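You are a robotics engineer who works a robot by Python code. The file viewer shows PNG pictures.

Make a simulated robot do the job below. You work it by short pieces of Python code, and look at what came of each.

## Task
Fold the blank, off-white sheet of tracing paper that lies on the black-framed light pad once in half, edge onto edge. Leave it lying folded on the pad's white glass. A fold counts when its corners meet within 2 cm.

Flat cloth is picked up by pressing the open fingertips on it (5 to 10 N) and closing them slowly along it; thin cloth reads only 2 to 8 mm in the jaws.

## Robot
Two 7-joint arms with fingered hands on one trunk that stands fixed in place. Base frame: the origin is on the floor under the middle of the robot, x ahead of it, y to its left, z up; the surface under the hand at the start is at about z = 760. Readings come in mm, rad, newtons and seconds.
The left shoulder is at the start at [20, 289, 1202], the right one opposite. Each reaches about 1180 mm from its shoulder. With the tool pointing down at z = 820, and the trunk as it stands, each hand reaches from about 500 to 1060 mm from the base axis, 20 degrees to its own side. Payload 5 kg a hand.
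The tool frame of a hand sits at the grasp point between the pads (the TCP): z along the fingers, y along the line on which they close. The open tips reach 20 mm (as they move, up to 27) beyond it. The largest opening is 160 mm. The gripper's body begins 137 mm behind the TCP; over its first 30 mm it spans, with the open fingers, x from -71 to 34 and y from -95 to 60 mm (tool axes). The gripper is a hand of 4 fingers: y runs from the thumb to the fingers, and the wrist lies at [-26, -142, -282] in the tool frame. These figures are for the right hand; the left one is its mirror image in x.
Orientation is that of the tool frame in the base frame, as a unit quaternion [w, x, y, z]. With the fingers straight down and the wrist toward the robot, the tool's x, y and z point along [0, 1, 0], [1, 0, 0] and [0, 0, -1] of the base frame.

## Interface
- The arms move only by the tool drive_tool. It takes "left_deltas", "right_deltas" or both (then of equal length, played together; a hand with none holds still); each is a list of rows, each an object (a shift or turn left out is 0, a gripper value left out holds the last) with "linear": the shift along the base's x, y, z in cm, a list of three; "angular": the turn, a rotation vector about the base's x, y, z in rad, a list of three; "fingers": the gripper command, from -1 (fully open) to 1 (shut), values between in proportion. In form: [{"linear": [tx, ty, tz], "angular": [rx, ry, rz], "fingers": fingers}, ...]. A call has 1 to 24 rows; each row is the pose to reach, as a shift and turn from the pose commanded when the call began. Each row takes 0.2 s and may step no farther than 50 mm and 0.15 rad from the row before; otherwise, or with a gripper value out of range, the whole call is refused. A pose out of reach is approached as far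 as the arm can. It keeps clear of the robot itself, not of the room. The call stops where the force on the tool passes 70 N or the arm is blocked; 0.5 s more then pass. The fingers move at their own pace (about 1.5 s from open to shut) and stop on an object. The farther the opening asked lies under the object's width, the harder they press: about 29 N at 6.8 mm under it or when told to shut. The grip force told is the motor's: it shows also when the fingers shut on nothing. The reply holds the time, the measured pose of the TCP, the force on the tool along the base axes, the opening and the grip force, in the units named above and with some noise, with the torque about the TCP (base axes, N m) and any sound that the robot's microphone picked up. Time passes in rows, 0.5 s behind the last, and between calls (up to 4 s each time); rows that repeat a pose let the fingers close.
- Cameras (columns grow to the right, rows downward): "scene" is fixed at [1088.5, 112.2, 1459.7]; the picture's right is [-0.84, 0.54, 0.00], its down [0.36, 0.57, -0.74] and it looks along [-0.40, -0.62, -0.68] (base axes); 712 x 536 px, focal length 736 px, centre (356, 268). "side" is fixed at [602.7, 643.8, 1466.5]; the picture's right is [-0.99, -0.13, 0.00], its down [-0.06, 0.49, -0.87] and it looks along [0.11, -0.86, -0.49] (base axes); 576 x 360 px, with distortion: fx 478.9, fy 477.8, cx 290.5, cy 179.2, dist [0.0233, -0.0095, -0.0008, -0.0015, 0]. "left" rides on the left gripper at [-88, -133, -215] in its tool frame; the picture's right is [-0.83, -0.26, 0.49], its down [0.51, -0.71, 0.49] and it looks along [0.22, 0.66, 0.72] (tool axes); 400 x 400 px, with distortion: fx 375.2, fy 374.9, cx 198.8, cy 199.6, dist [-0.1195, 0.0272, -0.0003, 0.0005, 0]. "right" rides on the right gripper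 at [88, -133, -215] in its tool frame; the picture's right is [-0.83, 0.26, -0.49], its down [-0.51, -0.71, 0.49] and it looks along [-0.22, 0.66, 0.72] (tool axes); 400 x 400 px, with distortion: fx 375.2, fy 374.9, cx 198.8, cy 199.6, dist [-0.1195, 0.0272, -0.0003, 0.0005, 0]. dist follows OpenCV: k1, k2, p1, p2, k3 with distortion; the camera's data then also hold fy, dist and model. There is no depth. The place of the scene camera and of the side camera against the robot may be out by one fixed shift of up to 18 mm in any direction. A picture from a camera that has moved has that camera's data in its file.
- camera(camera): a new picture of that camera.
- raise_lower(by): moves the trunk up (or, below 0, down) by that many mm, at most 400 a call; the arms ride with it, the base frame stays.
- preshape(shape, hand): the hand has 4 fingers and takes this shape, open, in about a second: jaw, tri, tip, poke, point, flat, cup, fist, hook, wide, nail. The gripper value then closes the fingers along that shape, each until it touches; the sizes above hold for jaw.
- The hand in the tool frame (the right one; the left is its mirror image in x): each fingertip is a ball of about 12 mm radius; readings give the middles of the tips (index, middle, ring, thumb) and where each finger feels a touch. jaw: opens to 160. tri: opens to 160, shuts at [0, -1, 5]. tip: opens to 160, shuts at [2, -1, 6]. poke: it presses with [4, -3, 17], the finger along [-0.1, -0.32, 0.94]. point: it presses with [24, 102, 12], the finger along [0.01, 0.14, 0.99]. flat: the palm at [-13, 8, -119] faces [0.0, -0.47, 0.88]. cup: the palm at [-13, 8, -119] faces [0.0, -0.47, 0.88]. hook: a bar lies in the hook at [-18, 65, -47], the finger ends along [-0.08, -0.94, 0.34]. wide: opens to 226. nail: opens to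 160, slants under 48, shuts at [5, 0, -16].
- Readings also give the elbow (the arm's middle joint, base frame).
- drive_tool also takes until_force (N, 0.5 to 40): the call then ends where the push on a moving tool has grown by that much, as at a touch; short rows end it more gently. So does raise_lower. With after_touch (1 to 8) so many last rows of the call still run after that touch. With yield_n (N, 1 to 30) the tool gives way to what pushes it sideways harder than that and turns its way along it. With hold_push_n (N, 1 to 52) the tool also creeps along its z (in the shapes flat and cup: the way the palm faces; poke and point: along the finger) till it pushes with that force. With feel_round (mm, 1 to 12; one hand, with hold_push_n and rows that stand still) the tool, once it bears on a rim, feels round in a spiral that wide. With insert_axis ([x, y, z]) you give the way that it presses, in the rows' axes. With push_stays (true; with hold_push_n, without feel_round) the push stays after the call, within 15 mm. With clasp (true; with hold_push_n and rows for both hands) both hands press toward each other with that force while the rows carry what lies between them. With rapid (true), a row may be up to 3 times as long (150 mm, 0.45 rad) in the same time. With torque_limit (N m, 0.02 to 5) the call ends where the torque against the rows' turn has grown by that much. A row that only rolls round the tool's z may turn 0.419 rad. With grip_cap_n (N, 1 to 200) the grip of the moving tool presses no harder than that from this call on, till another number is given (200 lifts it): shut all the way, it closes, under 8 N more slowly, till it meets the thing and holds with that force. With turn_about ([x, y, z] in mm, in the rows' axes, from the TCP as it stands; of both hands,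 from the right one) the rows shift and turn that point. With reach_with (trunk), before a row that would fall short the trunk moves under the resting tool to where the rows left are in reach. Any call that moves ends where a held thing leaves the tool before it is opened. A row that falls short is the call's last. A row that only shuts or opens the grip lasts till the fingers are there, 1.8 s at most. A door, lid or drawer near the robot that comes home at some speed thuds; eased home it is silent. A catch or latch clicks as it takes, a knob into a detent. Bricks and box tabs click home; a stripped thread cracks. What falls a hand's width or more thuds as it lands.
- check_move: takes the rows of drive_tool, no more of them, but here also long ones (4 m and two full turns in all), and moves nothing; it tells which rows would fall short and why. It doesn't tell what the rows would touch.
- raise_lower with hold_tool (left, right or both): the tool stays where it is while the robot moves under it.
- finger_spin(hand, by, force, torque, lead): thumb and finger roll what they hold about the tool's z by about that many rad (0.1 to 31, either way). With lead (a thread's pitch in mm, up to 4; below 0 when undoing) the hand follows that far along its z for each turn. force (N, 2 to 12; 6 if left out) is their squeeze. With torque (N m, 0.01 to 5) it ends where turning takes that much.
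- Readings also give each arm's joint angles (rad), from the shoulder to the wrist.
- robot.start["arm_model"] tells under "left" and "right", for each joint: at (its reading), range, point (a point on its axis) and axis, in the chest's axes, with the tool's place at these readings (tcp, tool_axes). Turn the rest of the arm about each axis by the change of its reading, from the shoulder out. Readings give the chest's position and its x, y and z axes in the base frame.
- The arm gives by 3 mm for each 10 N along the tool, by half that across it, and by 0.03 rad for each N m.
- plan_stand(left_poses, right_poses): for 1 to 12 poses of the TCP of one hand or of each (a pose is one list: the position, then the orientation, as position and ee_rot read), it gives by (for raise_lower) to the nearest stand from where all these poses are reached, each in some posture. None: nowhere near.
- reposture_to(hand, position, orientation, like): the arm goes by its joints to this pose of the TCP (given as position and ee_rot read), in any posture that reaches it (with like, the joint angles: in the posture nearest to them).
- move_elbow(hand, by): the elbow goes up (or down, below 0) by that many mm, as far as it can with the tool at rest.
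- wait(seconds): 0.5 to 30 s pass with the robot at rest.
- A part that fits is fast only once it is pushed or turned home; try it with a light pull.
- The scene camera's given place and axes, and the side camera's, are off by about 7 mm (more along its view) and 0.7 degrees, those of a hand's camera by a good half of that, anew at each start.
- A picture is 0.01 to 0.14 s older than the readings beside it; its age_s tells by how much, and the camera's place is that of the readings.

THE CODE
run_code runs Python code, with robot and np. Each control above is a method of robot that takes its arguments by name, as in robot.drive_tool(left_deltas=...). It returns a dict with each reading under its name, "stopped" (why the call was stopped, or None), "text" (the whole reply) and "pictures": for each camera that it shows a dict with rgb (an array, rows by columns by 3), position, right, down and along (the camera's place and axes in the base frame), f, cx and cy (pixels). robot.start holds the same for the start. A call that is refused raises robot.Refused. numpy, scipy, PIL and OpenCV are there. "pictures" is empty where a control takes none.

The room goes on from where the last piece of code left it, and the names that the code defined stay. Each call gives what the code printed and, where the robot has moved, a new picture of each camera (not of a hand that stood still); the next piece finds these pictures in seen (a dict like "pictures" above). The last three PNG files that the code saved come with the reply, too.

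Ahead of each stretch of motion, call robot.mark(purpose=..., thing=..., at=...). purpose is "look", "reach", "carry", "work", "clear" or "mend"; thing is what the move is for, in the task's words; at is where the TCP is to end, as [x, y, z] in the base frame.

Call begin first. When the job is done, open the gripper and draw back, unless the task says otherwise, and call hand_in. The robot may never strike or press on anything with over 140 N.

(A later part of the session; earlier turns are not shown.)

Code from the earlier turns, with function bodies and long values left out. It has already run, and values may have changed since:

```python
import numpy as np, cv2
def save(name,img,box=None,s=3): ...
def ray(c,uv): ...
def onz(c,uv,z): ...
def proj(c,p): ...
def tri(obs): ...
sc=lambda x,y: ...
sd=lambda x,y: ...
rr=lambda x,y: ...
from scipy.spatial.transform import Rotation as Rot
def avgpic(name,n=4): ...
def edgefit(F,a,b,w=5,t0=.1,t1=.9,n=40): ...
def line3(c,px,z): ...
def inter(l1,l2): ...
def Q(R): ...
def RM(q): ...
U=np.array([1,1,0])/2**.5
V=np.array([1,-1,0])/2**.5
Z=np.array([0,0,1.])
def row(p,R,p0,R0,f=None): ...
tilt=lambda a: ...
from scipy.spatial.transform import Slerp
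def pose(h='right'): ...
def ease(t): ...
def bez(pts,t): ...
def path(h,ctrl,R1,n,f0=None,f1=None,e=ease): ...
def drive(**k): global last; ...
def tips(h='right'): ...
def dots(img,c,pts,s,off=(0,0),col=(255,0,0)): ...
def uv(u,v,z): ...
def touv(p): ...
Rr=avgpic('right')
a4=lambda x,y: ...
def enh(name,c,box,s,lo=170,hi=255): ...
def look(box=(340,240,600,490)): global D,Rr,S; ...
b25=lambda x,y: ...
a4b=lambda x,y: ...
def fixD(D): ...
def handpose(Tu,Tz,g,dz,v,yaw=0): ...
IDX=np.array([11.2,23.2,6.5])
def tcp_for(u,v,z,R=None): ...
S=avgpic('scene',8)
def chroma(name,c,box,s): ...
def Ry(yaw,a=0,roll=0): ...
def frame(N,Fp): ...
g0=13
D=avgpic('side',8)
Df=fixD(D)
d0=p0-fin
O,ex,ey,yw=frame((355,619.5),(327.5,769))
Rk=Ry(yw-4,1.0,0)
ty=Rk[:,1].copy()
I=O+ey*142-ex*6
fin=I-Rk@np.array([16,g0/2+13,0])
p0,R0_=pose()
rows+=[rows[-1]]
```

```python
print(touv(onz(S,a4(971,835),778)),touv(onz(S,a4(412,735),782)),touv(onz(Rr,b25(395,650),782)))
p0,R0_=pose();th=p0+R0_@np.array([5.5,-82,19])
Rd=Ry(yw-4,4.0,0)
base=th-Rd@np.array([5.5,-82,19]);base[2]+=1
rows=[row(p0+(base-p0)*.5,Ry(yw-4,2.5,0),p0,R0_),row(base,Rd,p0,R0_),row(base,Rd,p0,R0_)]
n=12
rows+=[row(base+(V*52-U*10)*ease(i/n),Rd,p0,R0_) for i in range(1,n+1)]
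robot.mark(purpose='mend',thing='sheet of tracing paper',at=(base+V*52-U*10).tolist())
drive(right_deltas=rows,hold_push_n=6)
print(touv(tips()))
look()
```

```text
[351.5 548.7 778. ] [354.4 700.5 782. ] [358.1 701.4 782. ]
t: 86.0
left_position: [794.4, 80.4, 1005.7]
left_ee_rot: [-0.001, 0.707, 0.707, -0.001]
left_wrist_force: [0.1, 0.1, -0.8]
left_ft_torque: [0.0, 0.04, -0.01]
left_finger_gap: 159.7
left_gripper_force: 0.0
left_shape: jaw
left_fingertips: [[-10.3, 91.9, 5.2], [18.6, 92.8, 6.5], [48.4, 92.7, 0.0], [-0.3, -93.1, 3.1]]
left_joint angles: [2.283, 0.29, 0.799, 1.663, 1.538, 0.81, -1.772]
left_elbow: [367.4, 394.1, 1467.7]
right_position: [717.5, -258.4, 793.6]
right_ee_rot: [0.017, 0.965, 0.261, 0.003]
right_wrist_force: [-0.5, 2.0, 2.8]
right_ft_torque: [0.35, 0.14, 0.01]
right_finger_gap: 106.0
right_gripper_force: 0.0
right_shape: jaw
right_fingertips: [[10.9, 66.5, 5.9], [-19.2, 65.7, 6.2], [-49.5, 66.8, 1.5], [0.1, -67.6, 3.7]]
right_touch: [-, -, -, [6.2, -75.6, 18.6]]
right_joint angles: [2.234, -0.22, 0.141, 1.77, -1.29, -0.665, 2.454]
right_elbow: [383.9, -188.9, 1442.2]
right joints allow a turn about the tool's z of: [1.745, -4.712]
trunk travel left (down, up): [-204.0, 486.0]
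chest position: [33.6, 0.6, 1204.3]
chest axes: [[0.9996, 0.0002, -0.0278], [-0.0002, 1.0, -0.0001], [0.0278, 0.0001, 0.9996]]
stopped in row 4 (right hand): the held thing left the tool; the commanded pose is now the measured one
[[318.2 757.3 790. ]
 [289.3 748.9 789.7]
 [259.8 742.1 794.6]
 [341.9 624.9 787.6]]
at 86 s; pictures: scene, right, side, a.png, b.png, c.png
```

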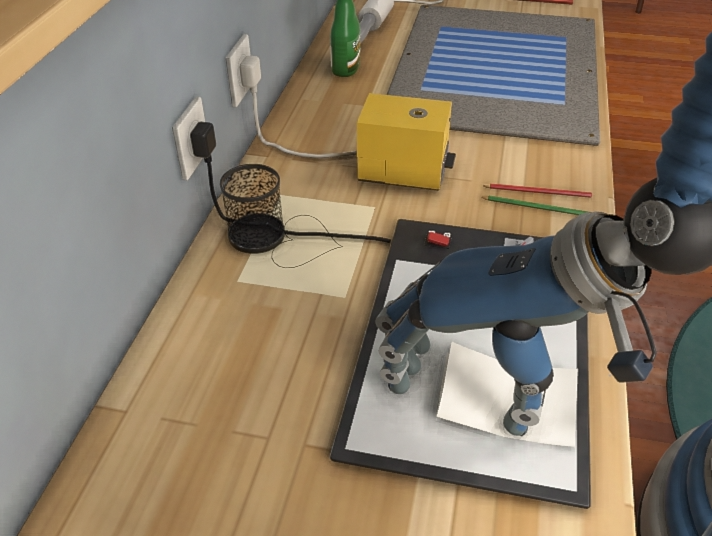

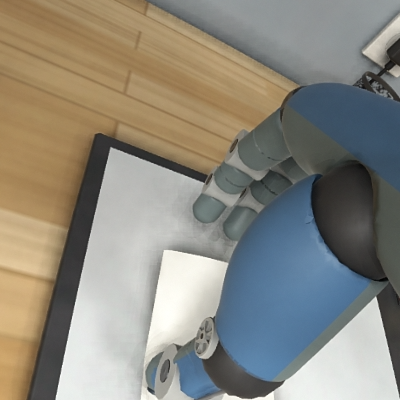

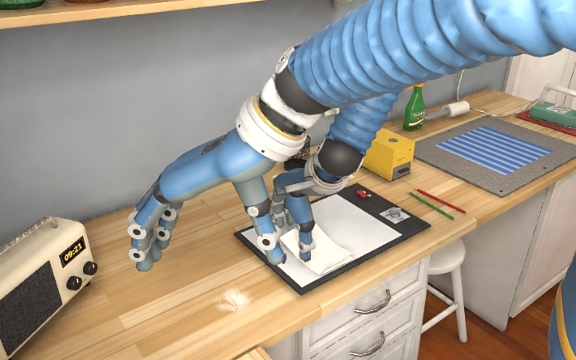

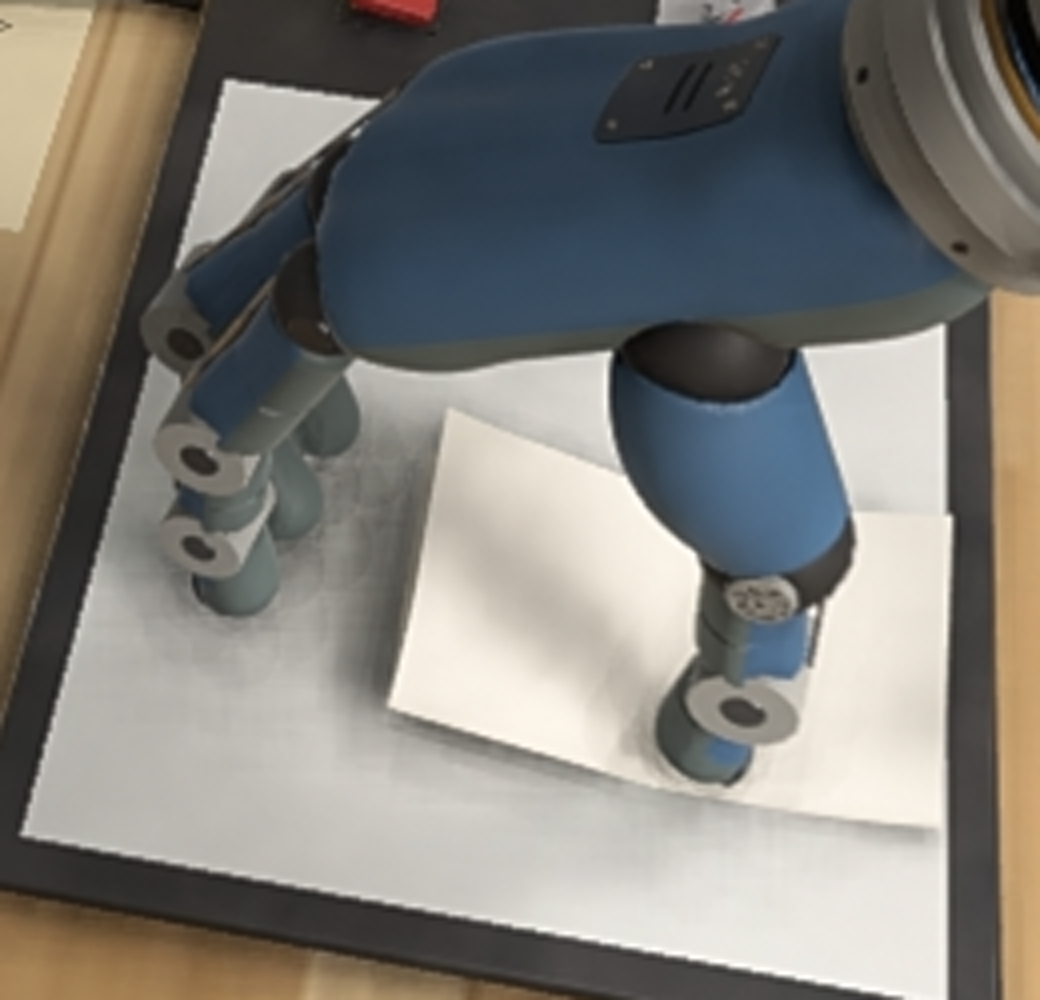

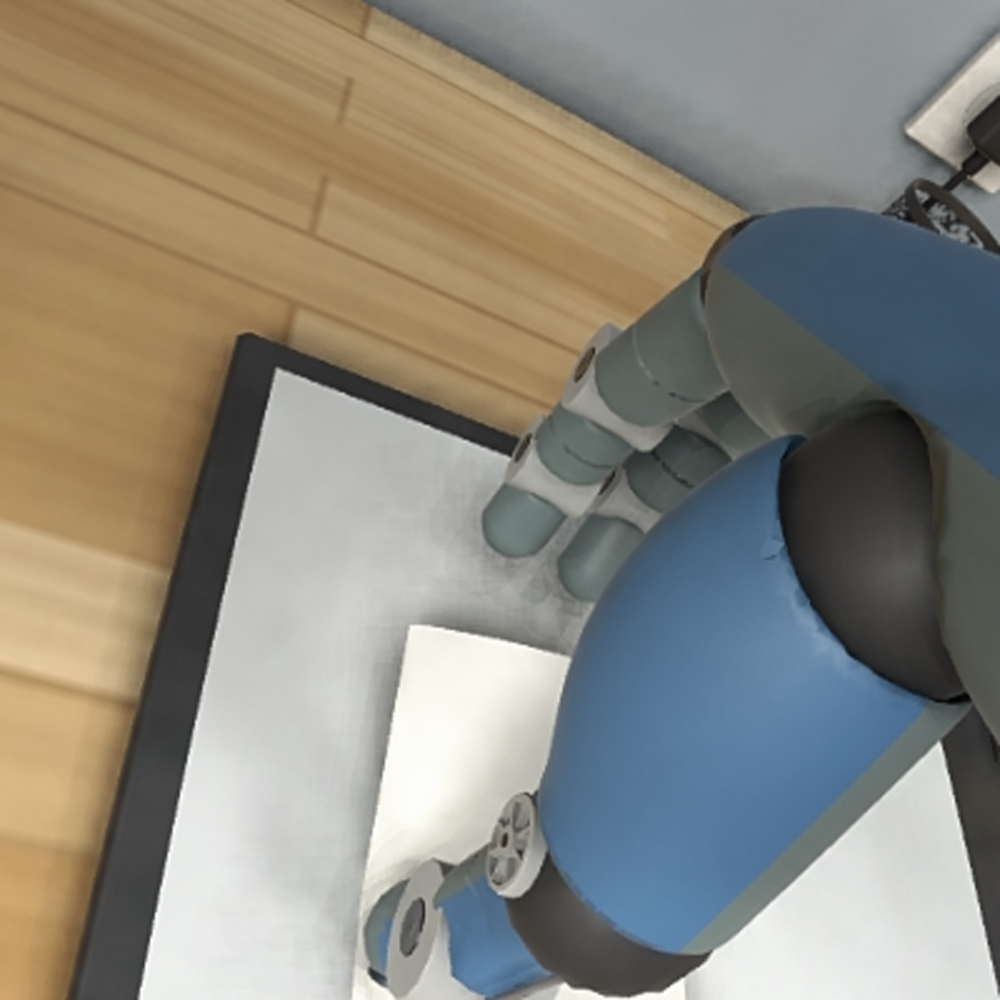

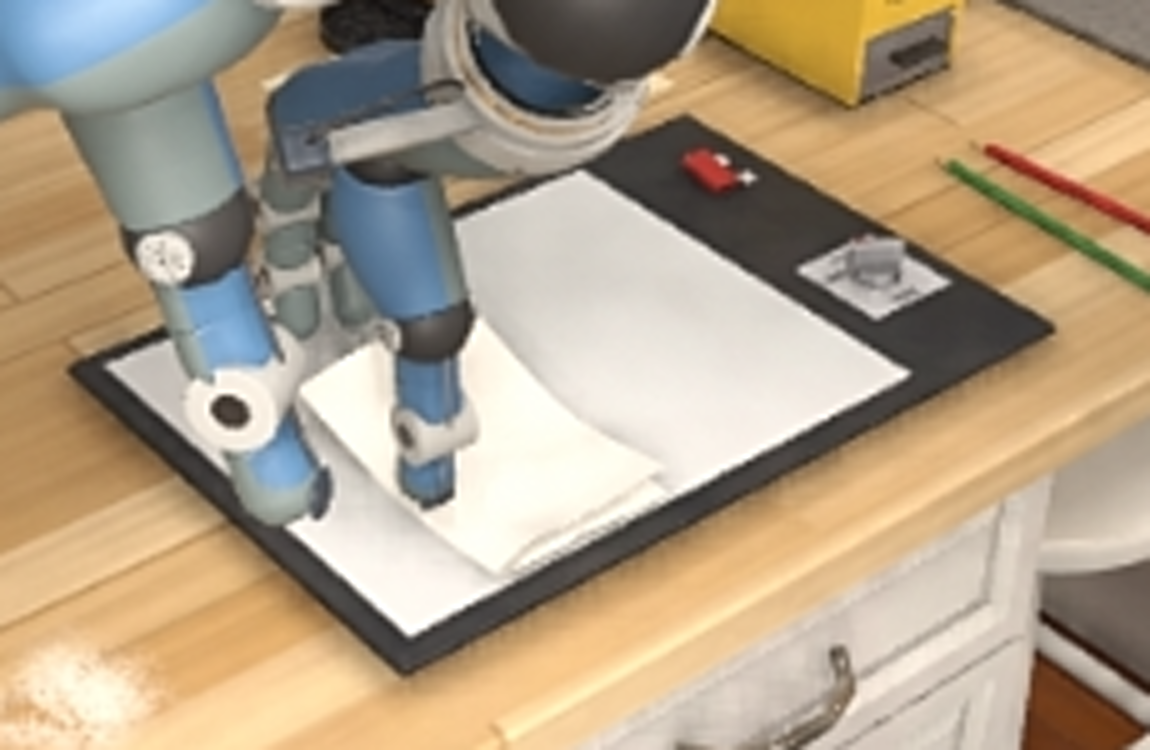

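```python
p0,R0_=pose();n=11;dd=V*47-U*12
rows=[row(p0+dd*ease(i/n),Rd,p0,R0_) for i in range(1,n+1)]
robot.mark(purpose='mend',thing='sheet of tracing paper',at=(p0+dd).tolist())
drive(right_deltas=rows,hold_push_n=5)
print(touv(tips()))
look()
```

```text
t: 88.8
left_position: [793.1, 81.3, 1005.6]
left_ee_rot: [0.0, 0.707, 0.707, -0.001]
left_wrist_force: [0.0, 0.3, 0.4]
left_ft_torque: [0.02, -0.02, 0.01]
left_finger_gap: 159.7
left_gripper_force: 0.1
left_shape: jaw
left_fingertips: [[-10.3, 91.9, 5.2], [18.6, 92.8, 6.5], [48.4, 92.7, 0.0], [-0.3, -93.1, 3.1]]
left_joint angles: [2.285, 0.29, 0.799, 1.665, 1.538, 0.81, -1.772]
left_elbow: [369.1, 393.4, 1469.8]
right_position: [740.5, -300.1, 796.0]
right_ee_rot: [0.029, 0.964, 0.263, 0.007]
right_wrist_force: [-1.1, 1.6, 3.6]
right_ft_torque: [0.31, 0.14, 0.02]
right_finger_gap: 107.8
right_gripper_force: 0.0
right_shape: jaw
right_fingertips: [[10.9, 66.5, 5.9], [-19.2, 65.7, 6.2], [-49.5, 66.8, 1.5], [-0.6, -67.2, 5.1]]
right_touch: [-, -, -, [7.6, -74.9, 19.8]]
right_joint angles: [2.213, -0.197, 0.073, 1.733, -1.316, -0.634, 2.424]
right_elbow: [389.3, -198.8, 1436.2]
right joints allow a turn about the tool's z of: [1.745, -4.887]
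trunk travel left (down, up): [-204.0, 486.0]
chest position: [33.4, 0.8, 1204.4]
chest axes: [[0.9996, 0.0, -0.0275], [0.0, 1.0, -0.0003], [0.0275, 0.0003, 0.9996]]
[[305.3 803.2 794.1]
 [276.3 794.9 793.8]
 [246.8 788.1 798.6]
 [327.5 671.  786.9]]
at 89 s; pictures: scene, right, side, a.png, b.png, c.png
```

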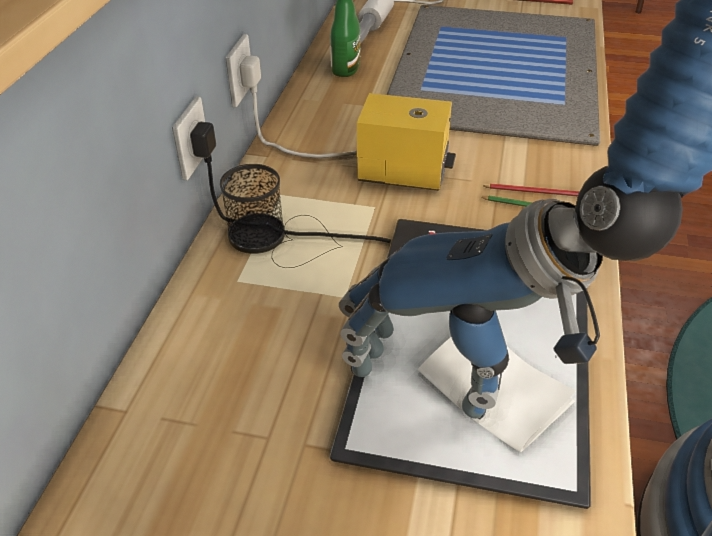

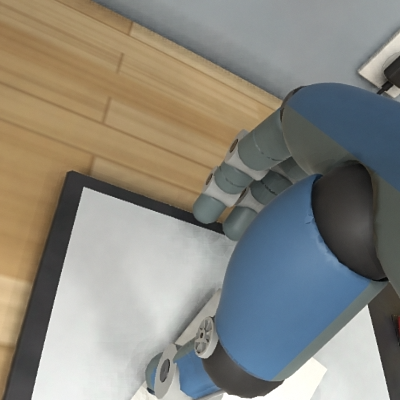

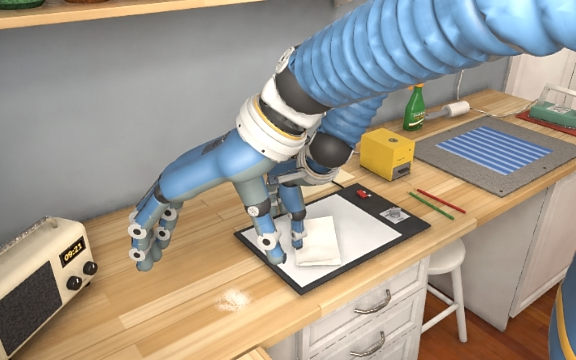

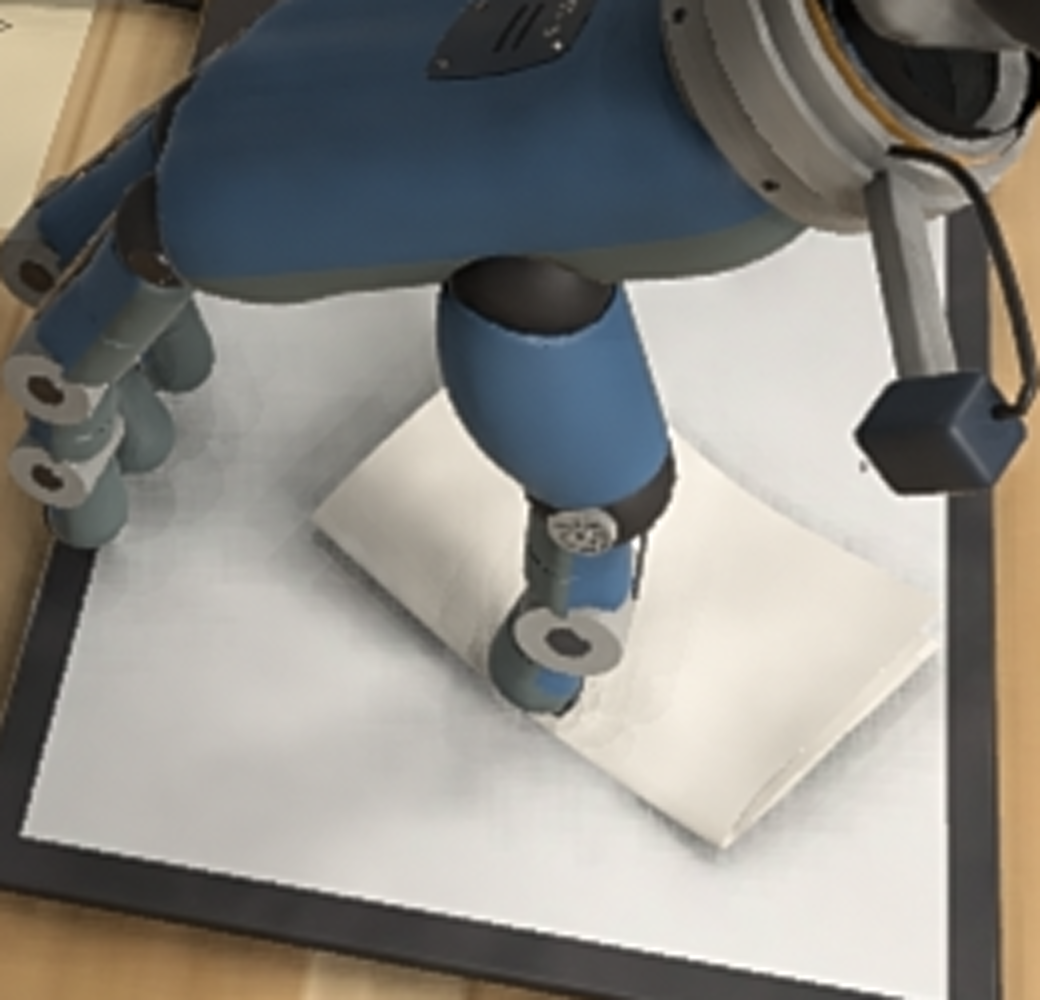

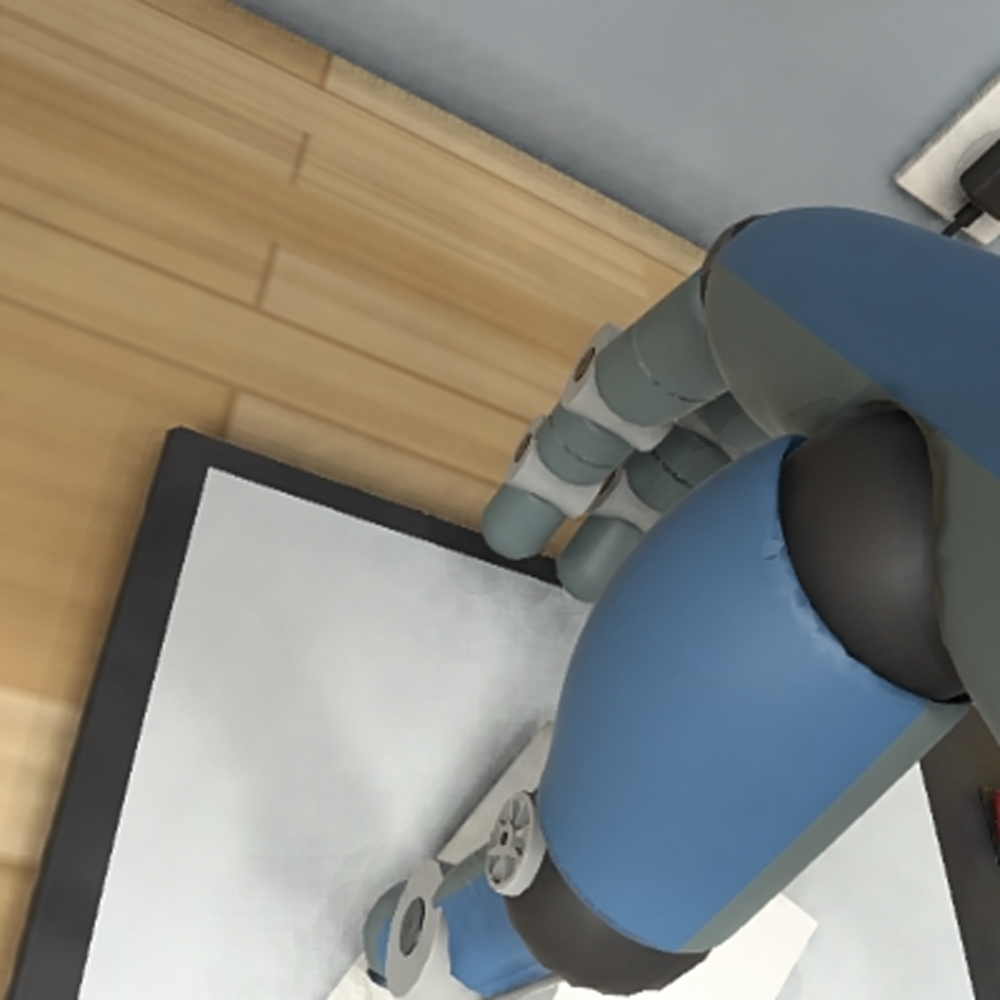

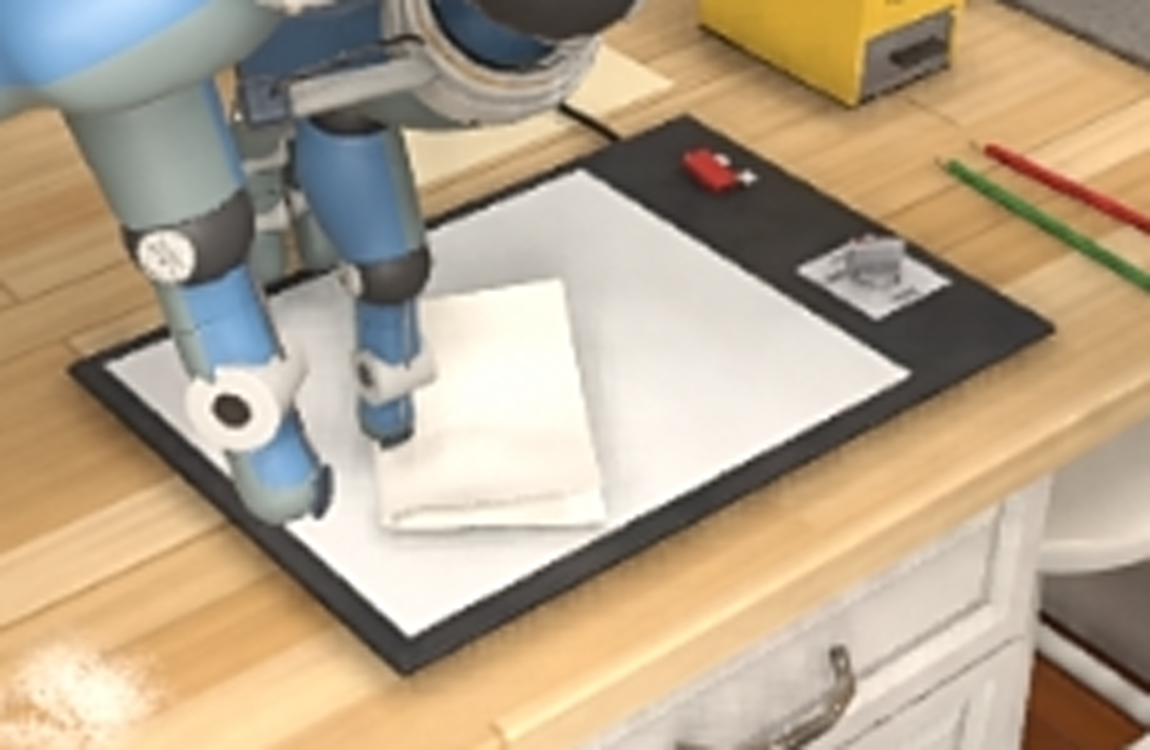

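```python
N=touv(onz(S,a4(723,849),777));Fp=touv(onz(S,a4(312,517),779));print(N,Fp,touv(onz(S,a4(940,650),772)))
O,ex,ey,yw=frame(N[:2],Fp[:2]);print(yw)
Rp=Ry(yw+90,-5,0)
print(touv(Rp.T))
Rp=Rot.from_rotvec(ex*np.radians(2)).as_matrix()@Rp
tg=O+ey*20-ex*2+Z*862-Rp@IDX
p0,R0_=pose()
n=16
rows=path('right',[p0+Z*70,tg+Z*15,tg],Rp,n,1-108/80,1-21/80)
# keep the turn and the closing until the tips are clear of the flap
sl=Slerp([0,1],Rot.from_matrix([R0_,Rp]))
for i,r in enumerate(rows):
    t=np.clip((i+1-3)/(n-3),0,1);t=.5*t+.5*ease(t)
    r['angular']=Rot.from_matrix(sl(t).as_matrix()@R0_.T).as_rotvec().tolist();r['fingers']=float(1-(108+(21-108)*t)/80)
print(robot.check_move(right_deltas=rows)['text'])
robot.mark(purpose='reach',thing='fold of the tracing paper',at=tg.tolist())
drive(right_deltas=rows)
print(touv(tips()))
look()
```

```text
[369.6 613.9 777. ] [280.8 739.7 779. ] [285.1 555.7 772. ]
-125.19854651177678
[[ 0.6 -0.8  0. ]
 [ 0.8  0.6 -0.1]
 [-0.1 -0.1 -1. ]]
every row is in reach
right fingertips at the last pose, as now bent (base frame): [[739.0, -186.0, 858.0], [744.0, -216.0, 857.0], [751.0, -245.0, 861.0], [610.0, -220.0, 869.0]]
t: 93.3
left_position: [792.2, 79.5, 1005.7]
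left_ee_rot: [-0.002, 0.707, 0.707, -0.001]
left_wrist_force: [-0.1, 0.5, 0.1]
left_ft_torque: [0.01, 0.0, -0.01]
left_finger_gap: 159.7
left_gripper_force: 0.1
left_shape: jaw
left_fingertips: [[-10.3, 91.9, 5.2], [18.6, 92.8, 6.5], [48.4, 92.7, 0.0], [-0.3, -93.1, 3.1]]
left_joint angles: [2.283, 0.29, 0.799, 1.663, 1.539, 0.81, -1.772]
left_elbow: [369.1, 393.4, 1469.8]
right_position: [676.4, -207.4, 869.1]
right_ee_rot: [-0.04, 0.641, 0.766, -0.016]
right_wrist_force: [0.0, 0.0, 0.3]
right_ft_torque: [0.02, 0.0, 0.0]
right_finger_gap: 21.1
right_gripper_force: 0.0
right_shape: jaw
right_fingertips: [[10.0, 22.0, 5.8], [-18.6, 23.4, 6.0], [-48.1, 23.7, -0.2], [-0.2, -24.6, 5.3]]
right_joint angles: [2.443, 0.204, 0.201, 2.028, -2.449, -0.194, 2.194]
right_elbow: [328.0, -371.8, 1517.3]
right joints allow a turn about the tool's z of: [0.524, -3.491]
trunk travel left (down, up): [-204.0, 486.0]
chest position: [33.5, -0.1, 1204.1]
chest axes: [[0.9996, 0.0, -0.0274], [0.0, 1.0, 0.0005], [0.0274, -0.0005, 0.9996]]
[[355.2 628.8 862.1]
 [339.9 653.  860.6]
 [323.5 677.8 865.5]
 [311.2 610.7 865.7]]
at 93 s; pictures: scene, right, side, a.png, b.png, c.png
```

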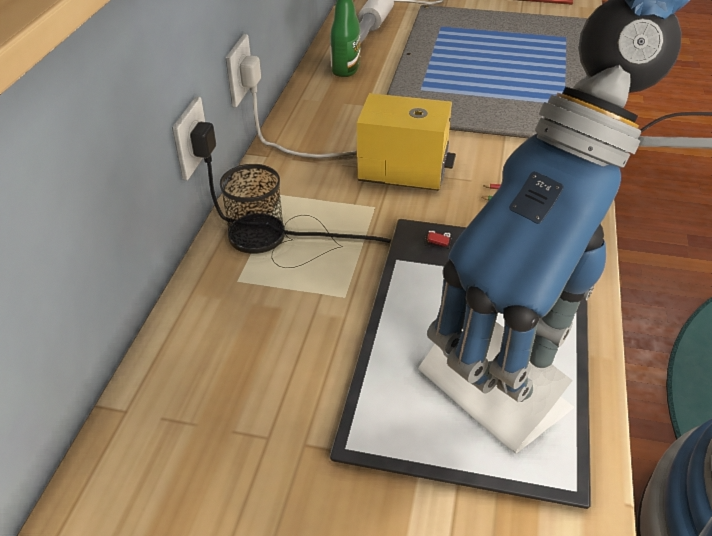

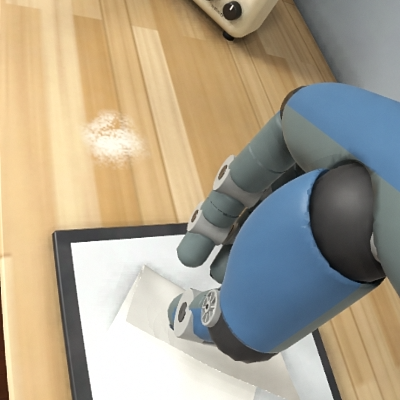

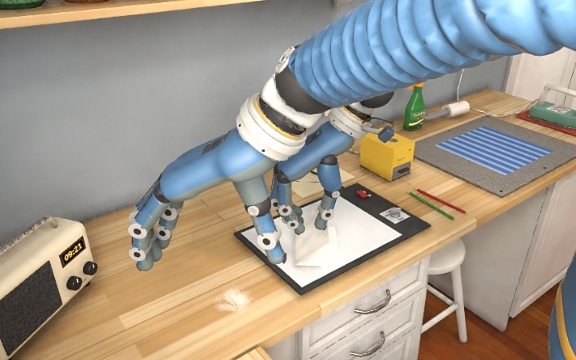

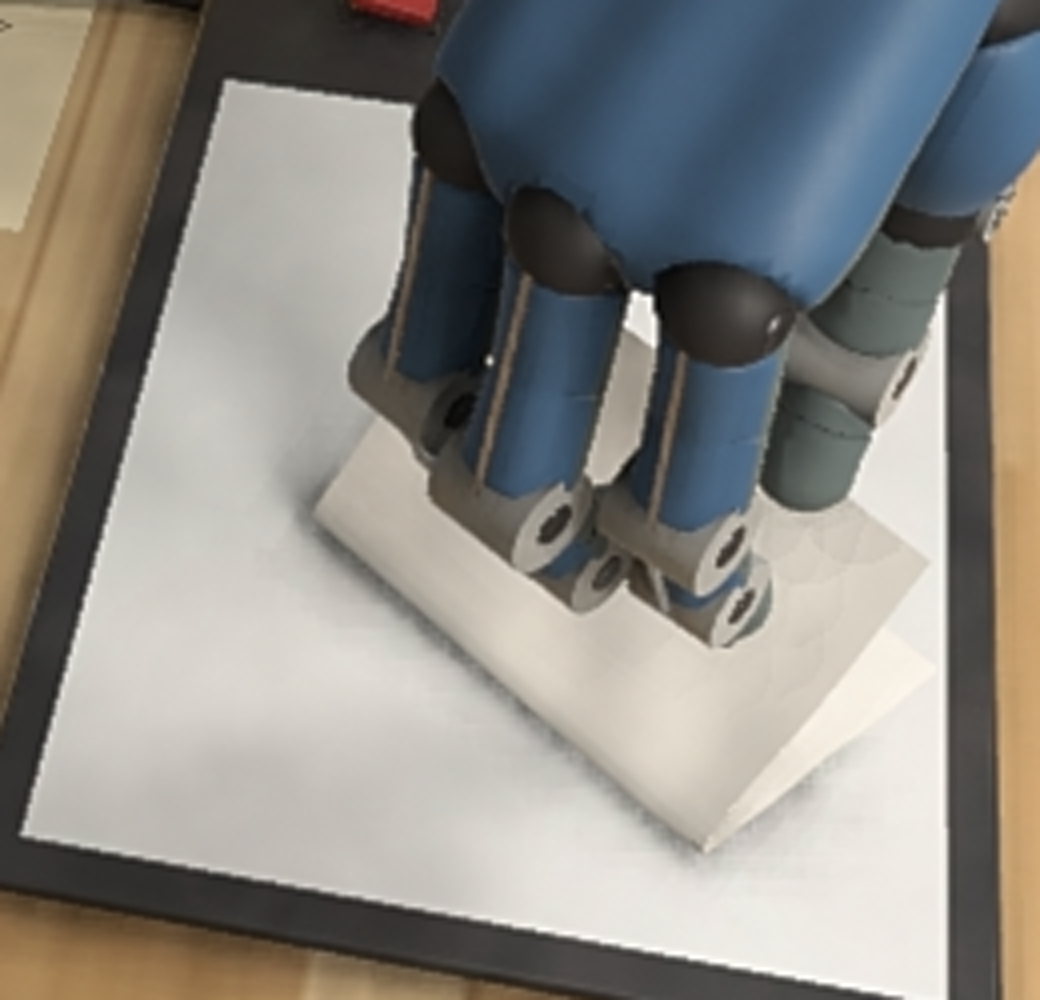

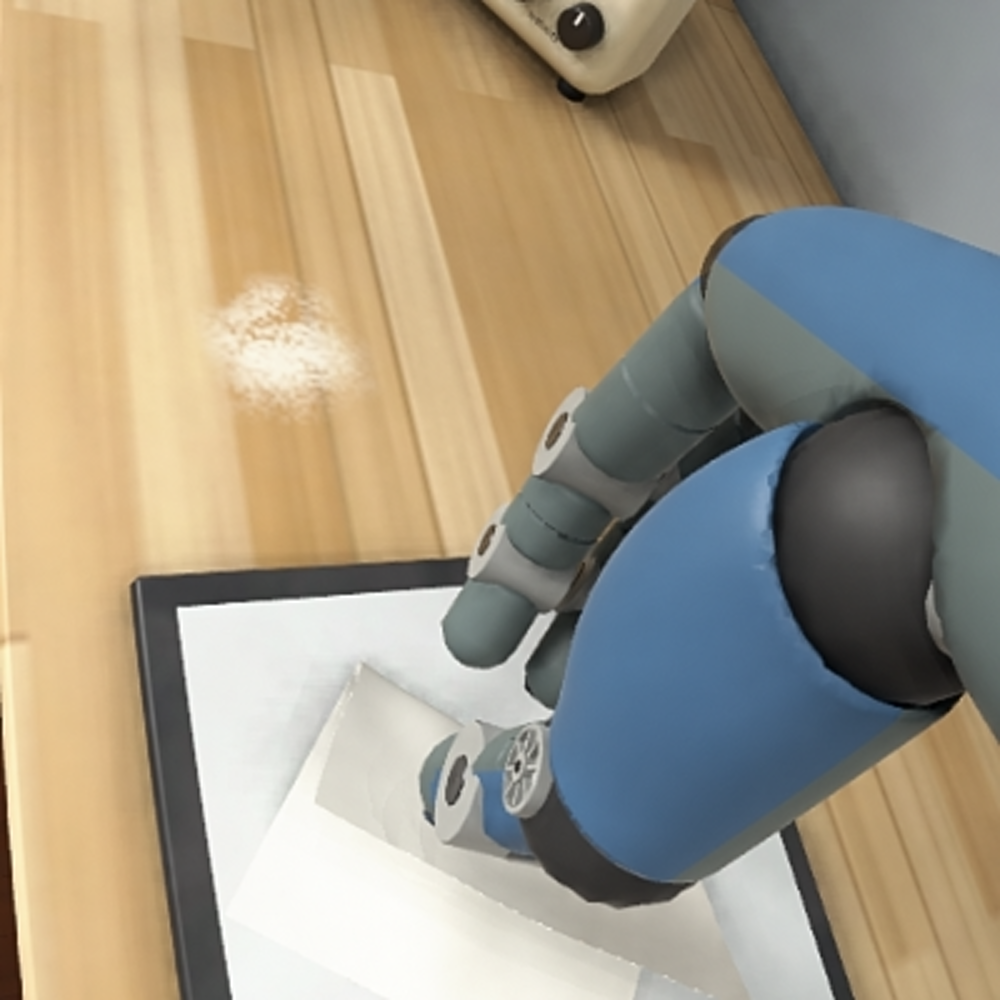

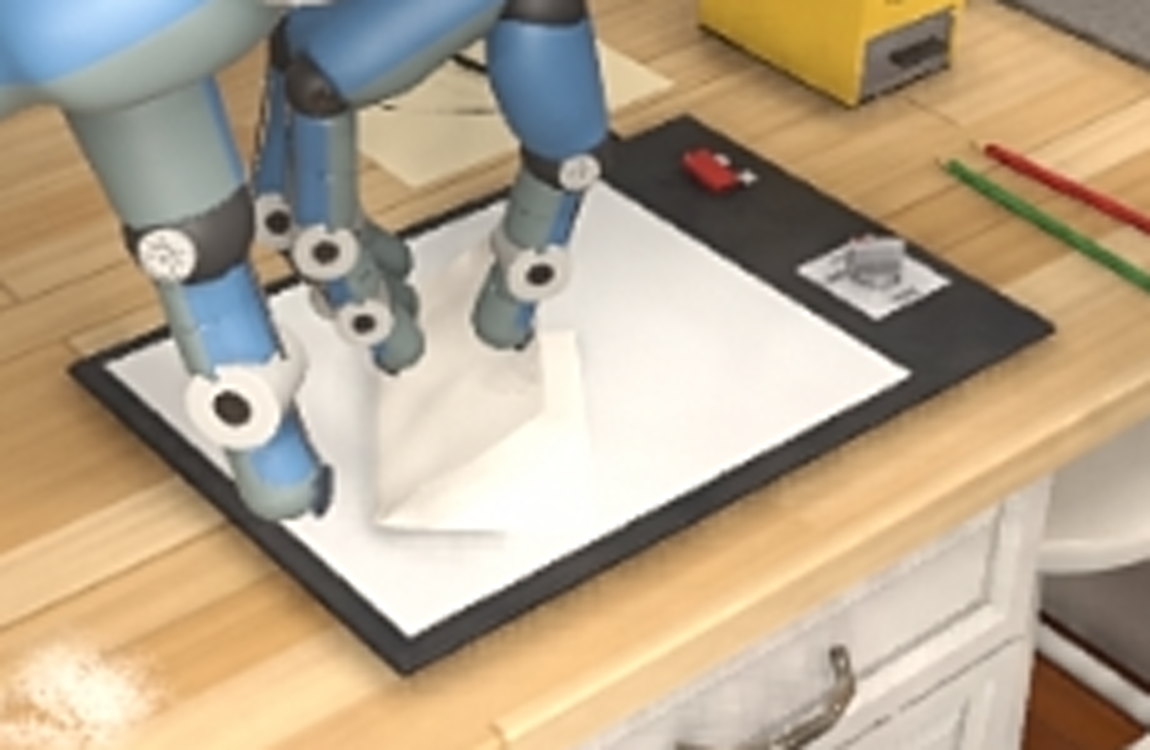

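```python
D=avgpic('side',8);Df=fixD(D)
for n,o in dict(foldN=[(S,a4(706,853)),(Df,sd(377,524)),(Rr,b25(361,662))],topN=[(S,a4(931,559)),(Df,sd(546,412)),(Rr,b25(314,804))],botN=[(S,a4(937,667)),(Rr,b25(226,916))]).items():
    p,r=tri(o);print(n,touv(p),r)
print(touv(onz(S,a4(312,514),778)))
S=avgpic('scene',8)
chroma('a.png',D,(275,200,355,280),10)
enh('b.png',S,(410,320,590,470),6,150,250)
enh('c.png',Rr,(70,240,330,400),4,160,255)
```

```text
foldN [372.7 619.3 778.7] [np.float64(0.9), np.float64(1.0), np.float64(1.8)]
topN [315.7 572.8 843.5] [np.float64(1.6), np.float64(1.9), np.float64(1.3)]
botN [295.7 558.6 777.9] [np.float64(1.0), np.float64(1.0)]
[278.9 740.  778. ]
at 93 s; pictures: a.png, b.png, c.png
```

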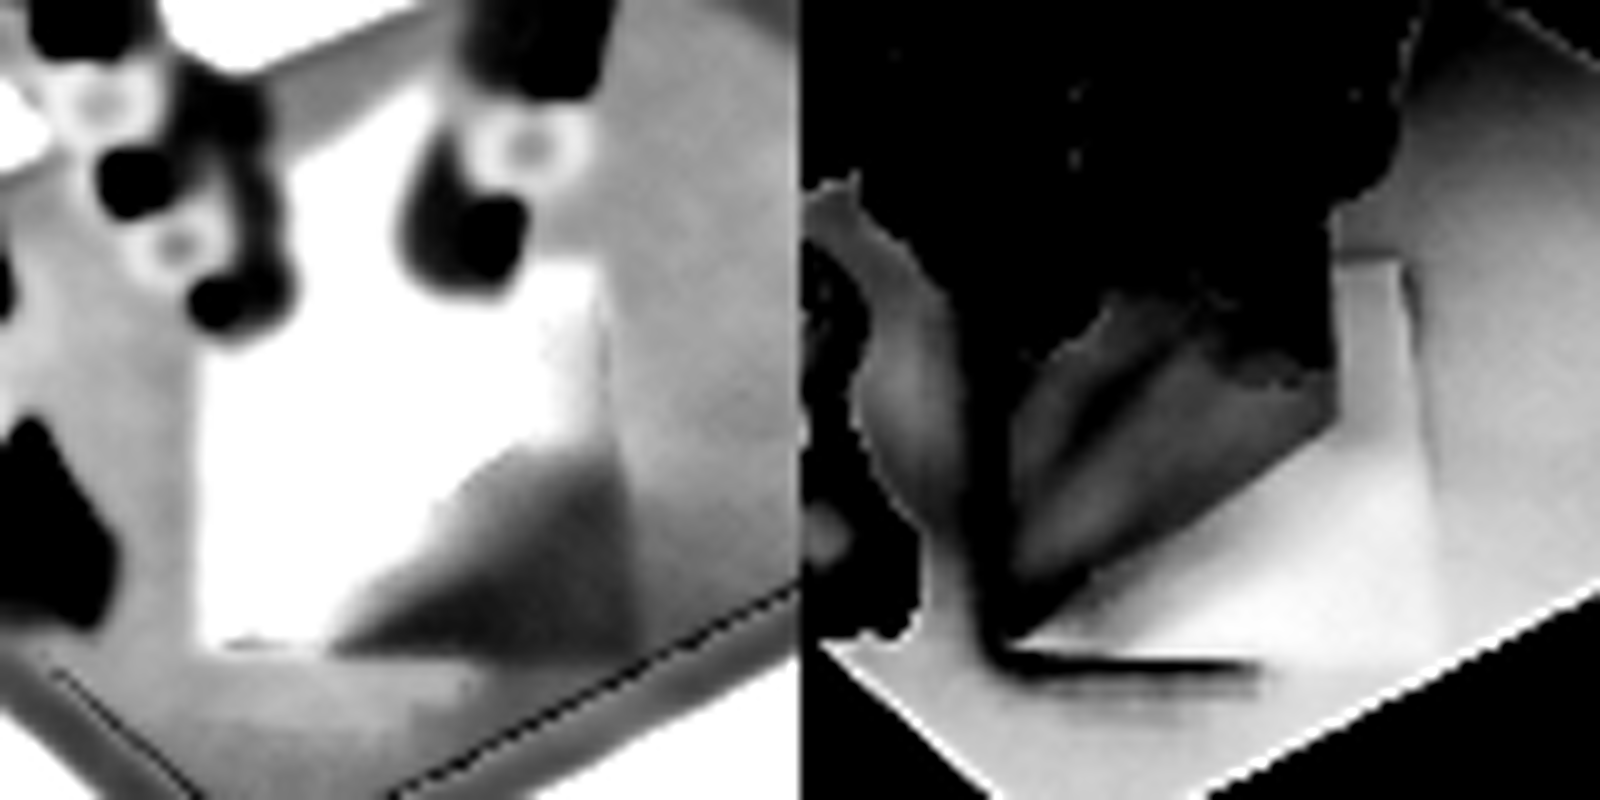

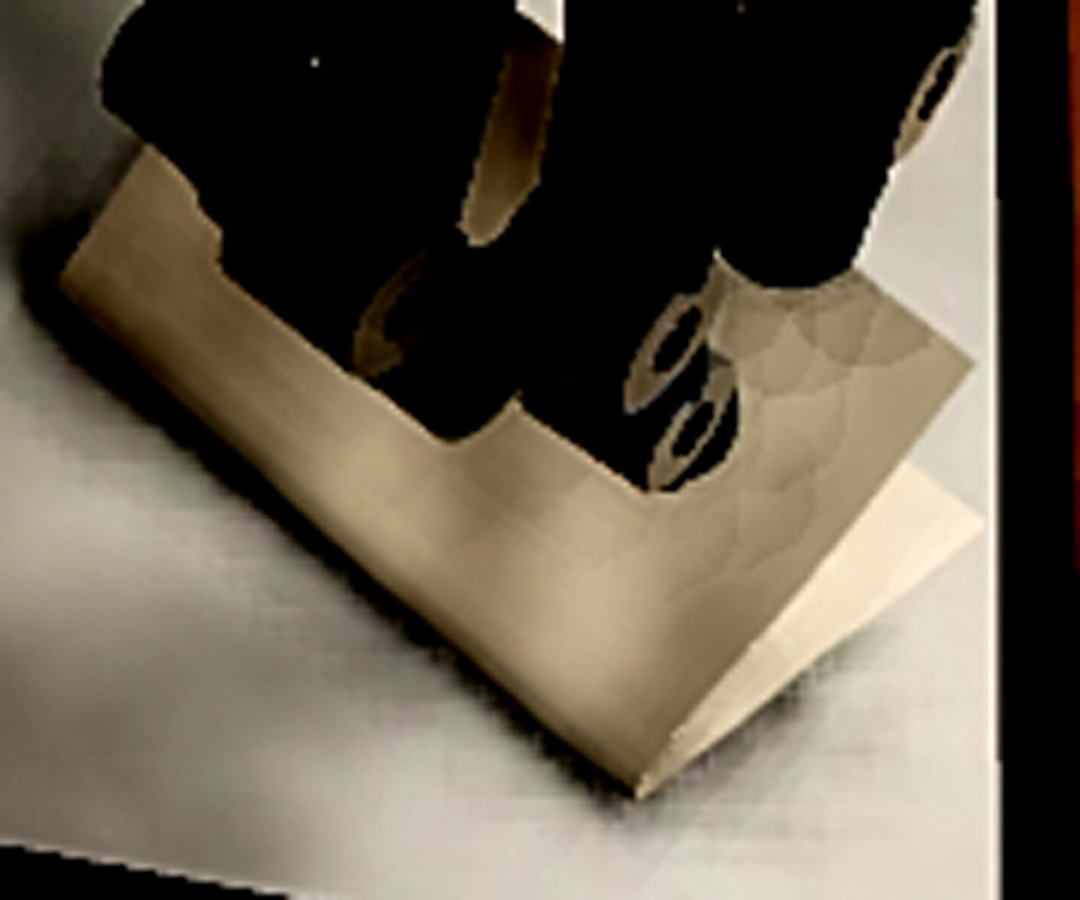

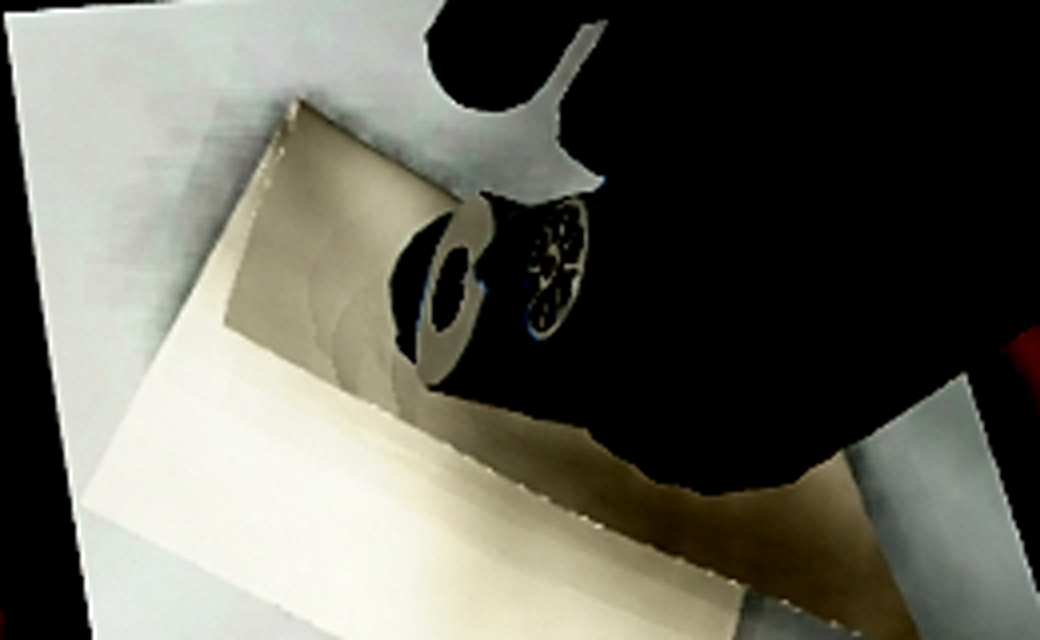

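```python
Sa=avgpic('scene',8);Ra=avgpic('right',6)
r=robot.wait(seconds=6);print(r['t'])
Sb=avgpic('scene',8);Rb=avgpic('right',6)
for c in (Sa,Sb):
    F=c['rgb'][...,2]
    e=edgefit(F,a4(855,503),a4(931,559),w=3,t0=.2,t1=.8,n=10);print(np.round(e.mean(0),2).tolist())
for c in (Ra,Rb):
    F=c['rgb'][...,2]
    e=edgefit(F,b25(314,804),b25(450,880),w=4,t0=.1,t1=.9,n=20);print(np.round(e.mean(0),2).tolist())
save('a.png',np.clip(128+4*(Sb['rgb']-Sa['rgb']),0,255).astype(np.uint8),(410,320,590,470),5)
```

```text
99.3
[562.75, 372.54]
[562.75, 372.54]
[152.91, 335.76]
[152.94, 335.71]
at 99 s; pictures: scene, side, a.png
```

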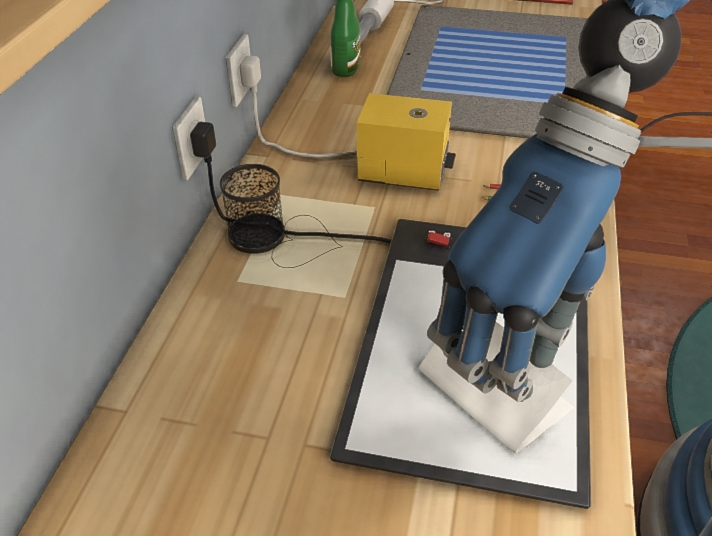

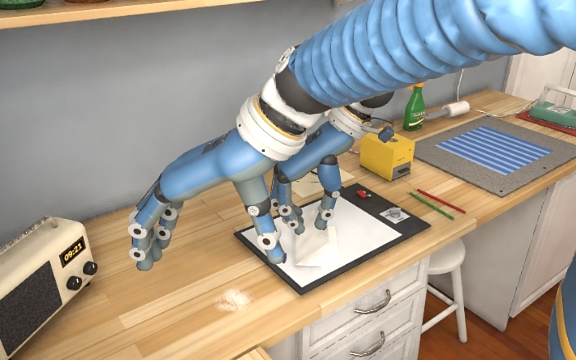

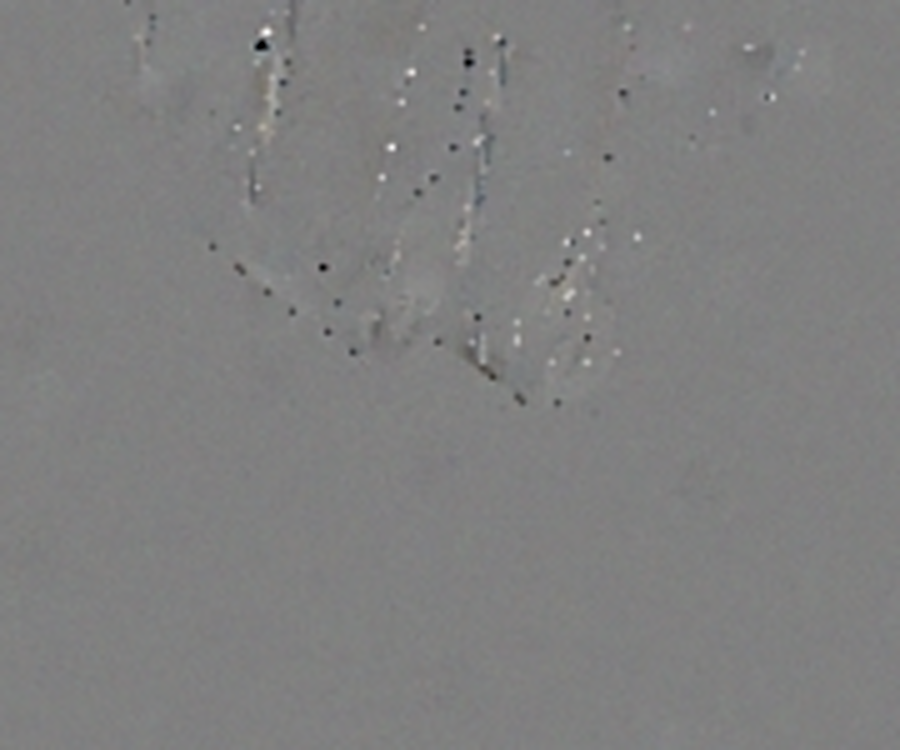

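```python
last=r
O,ex,ey,yw=frame((373,619),(279,740));print(yw)
def Rpress(yw,ex): return Rot.from_rotvec(ex*np.radians(1.5)).as_matrix()@Ry(yw+90,-5,0)
Rp=Rpress(yw,ex)
def tpress(s,d,z): return O+ey*(s+6.5)-ex*d+Z*z-Rp@IDX
tg=tpress(10,7,791)
robot.mark(purpose='work',thing='fold of the tracing paper',at=(tg-4*Z).tolist())
drive(right_deltas=path('right',[tg+ex*16+Z*45,tg+ex*6+Z*15,tg],Rp,10))
print(touv(tips()))
look()
```

```text
-127.84218698638419
t: 102.6
left_position: [792.2, 79.5, 1005.7]
left_ee_rot: [-0.002, 0.707, 0.707, -0.001]
left_wrist_force: [0.2, -0.3, 0.2]
left_ft_torque: [-0.02, -0.05, -0.02]
left_finger_gap: 159.7
left_gripper_force: 0.0
left_shape: jaw
left_fingertips: [[-10.3, 91.9, 5.2], [18.6, 92.8, 6.5], [48.4, 92.7, 0.0], [-0.3, -93.1, 3.1]]
left_joint angles: [2.285, 0.29, 0.799, 1.665, 1.538, 0.81, -1.772]
left_elbow: [369.1, 393.4, 1469.8]
right_position: [675.3, -205.4, 799.0]
right_ee_rot: [-0.039, 0.661, 0.749, -0.022]
right_wrist_force: [0.3, -0.1, 0.3]
right_ft_torque: [0.01, -0.02, 0.0]
right_finger_gap: 21.1
right_gripper_force: 0.0
right_shape: jaw
right_fingertips: [[10.0, 22.0, 5.8], [-18.6, 23.4, 6.0], [-48.1, 23.7, -0.2], [-0.2, -24.6, 5.3]]
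right_joint angles: [2.279, 0.26, 0.279, 2.004, -2.463, -0.36, 2.189]
right_elbow: [371.5, -397.6, 1458.5]
right joints allow a turn about the tool's z of: [2.967, -3.491]
trunk travel left (down, up): [-204.0, 486.0]
chest position: [33.7, -0.1, 1204.1]
chest axes: [[0.9996, 0.0, -0.0275], [0.0, 1.0, 0.0005], [0.0275, -0.0005, 0.9996]]
[[355.5 627.9 791.7]
 [339.  651.2 790.5]
 [321.4 675.2 795.8]
 [312.5 607.5 795.8]]
at 103 s; pictures: scene, right, side, a.png, b.png, c.png
```

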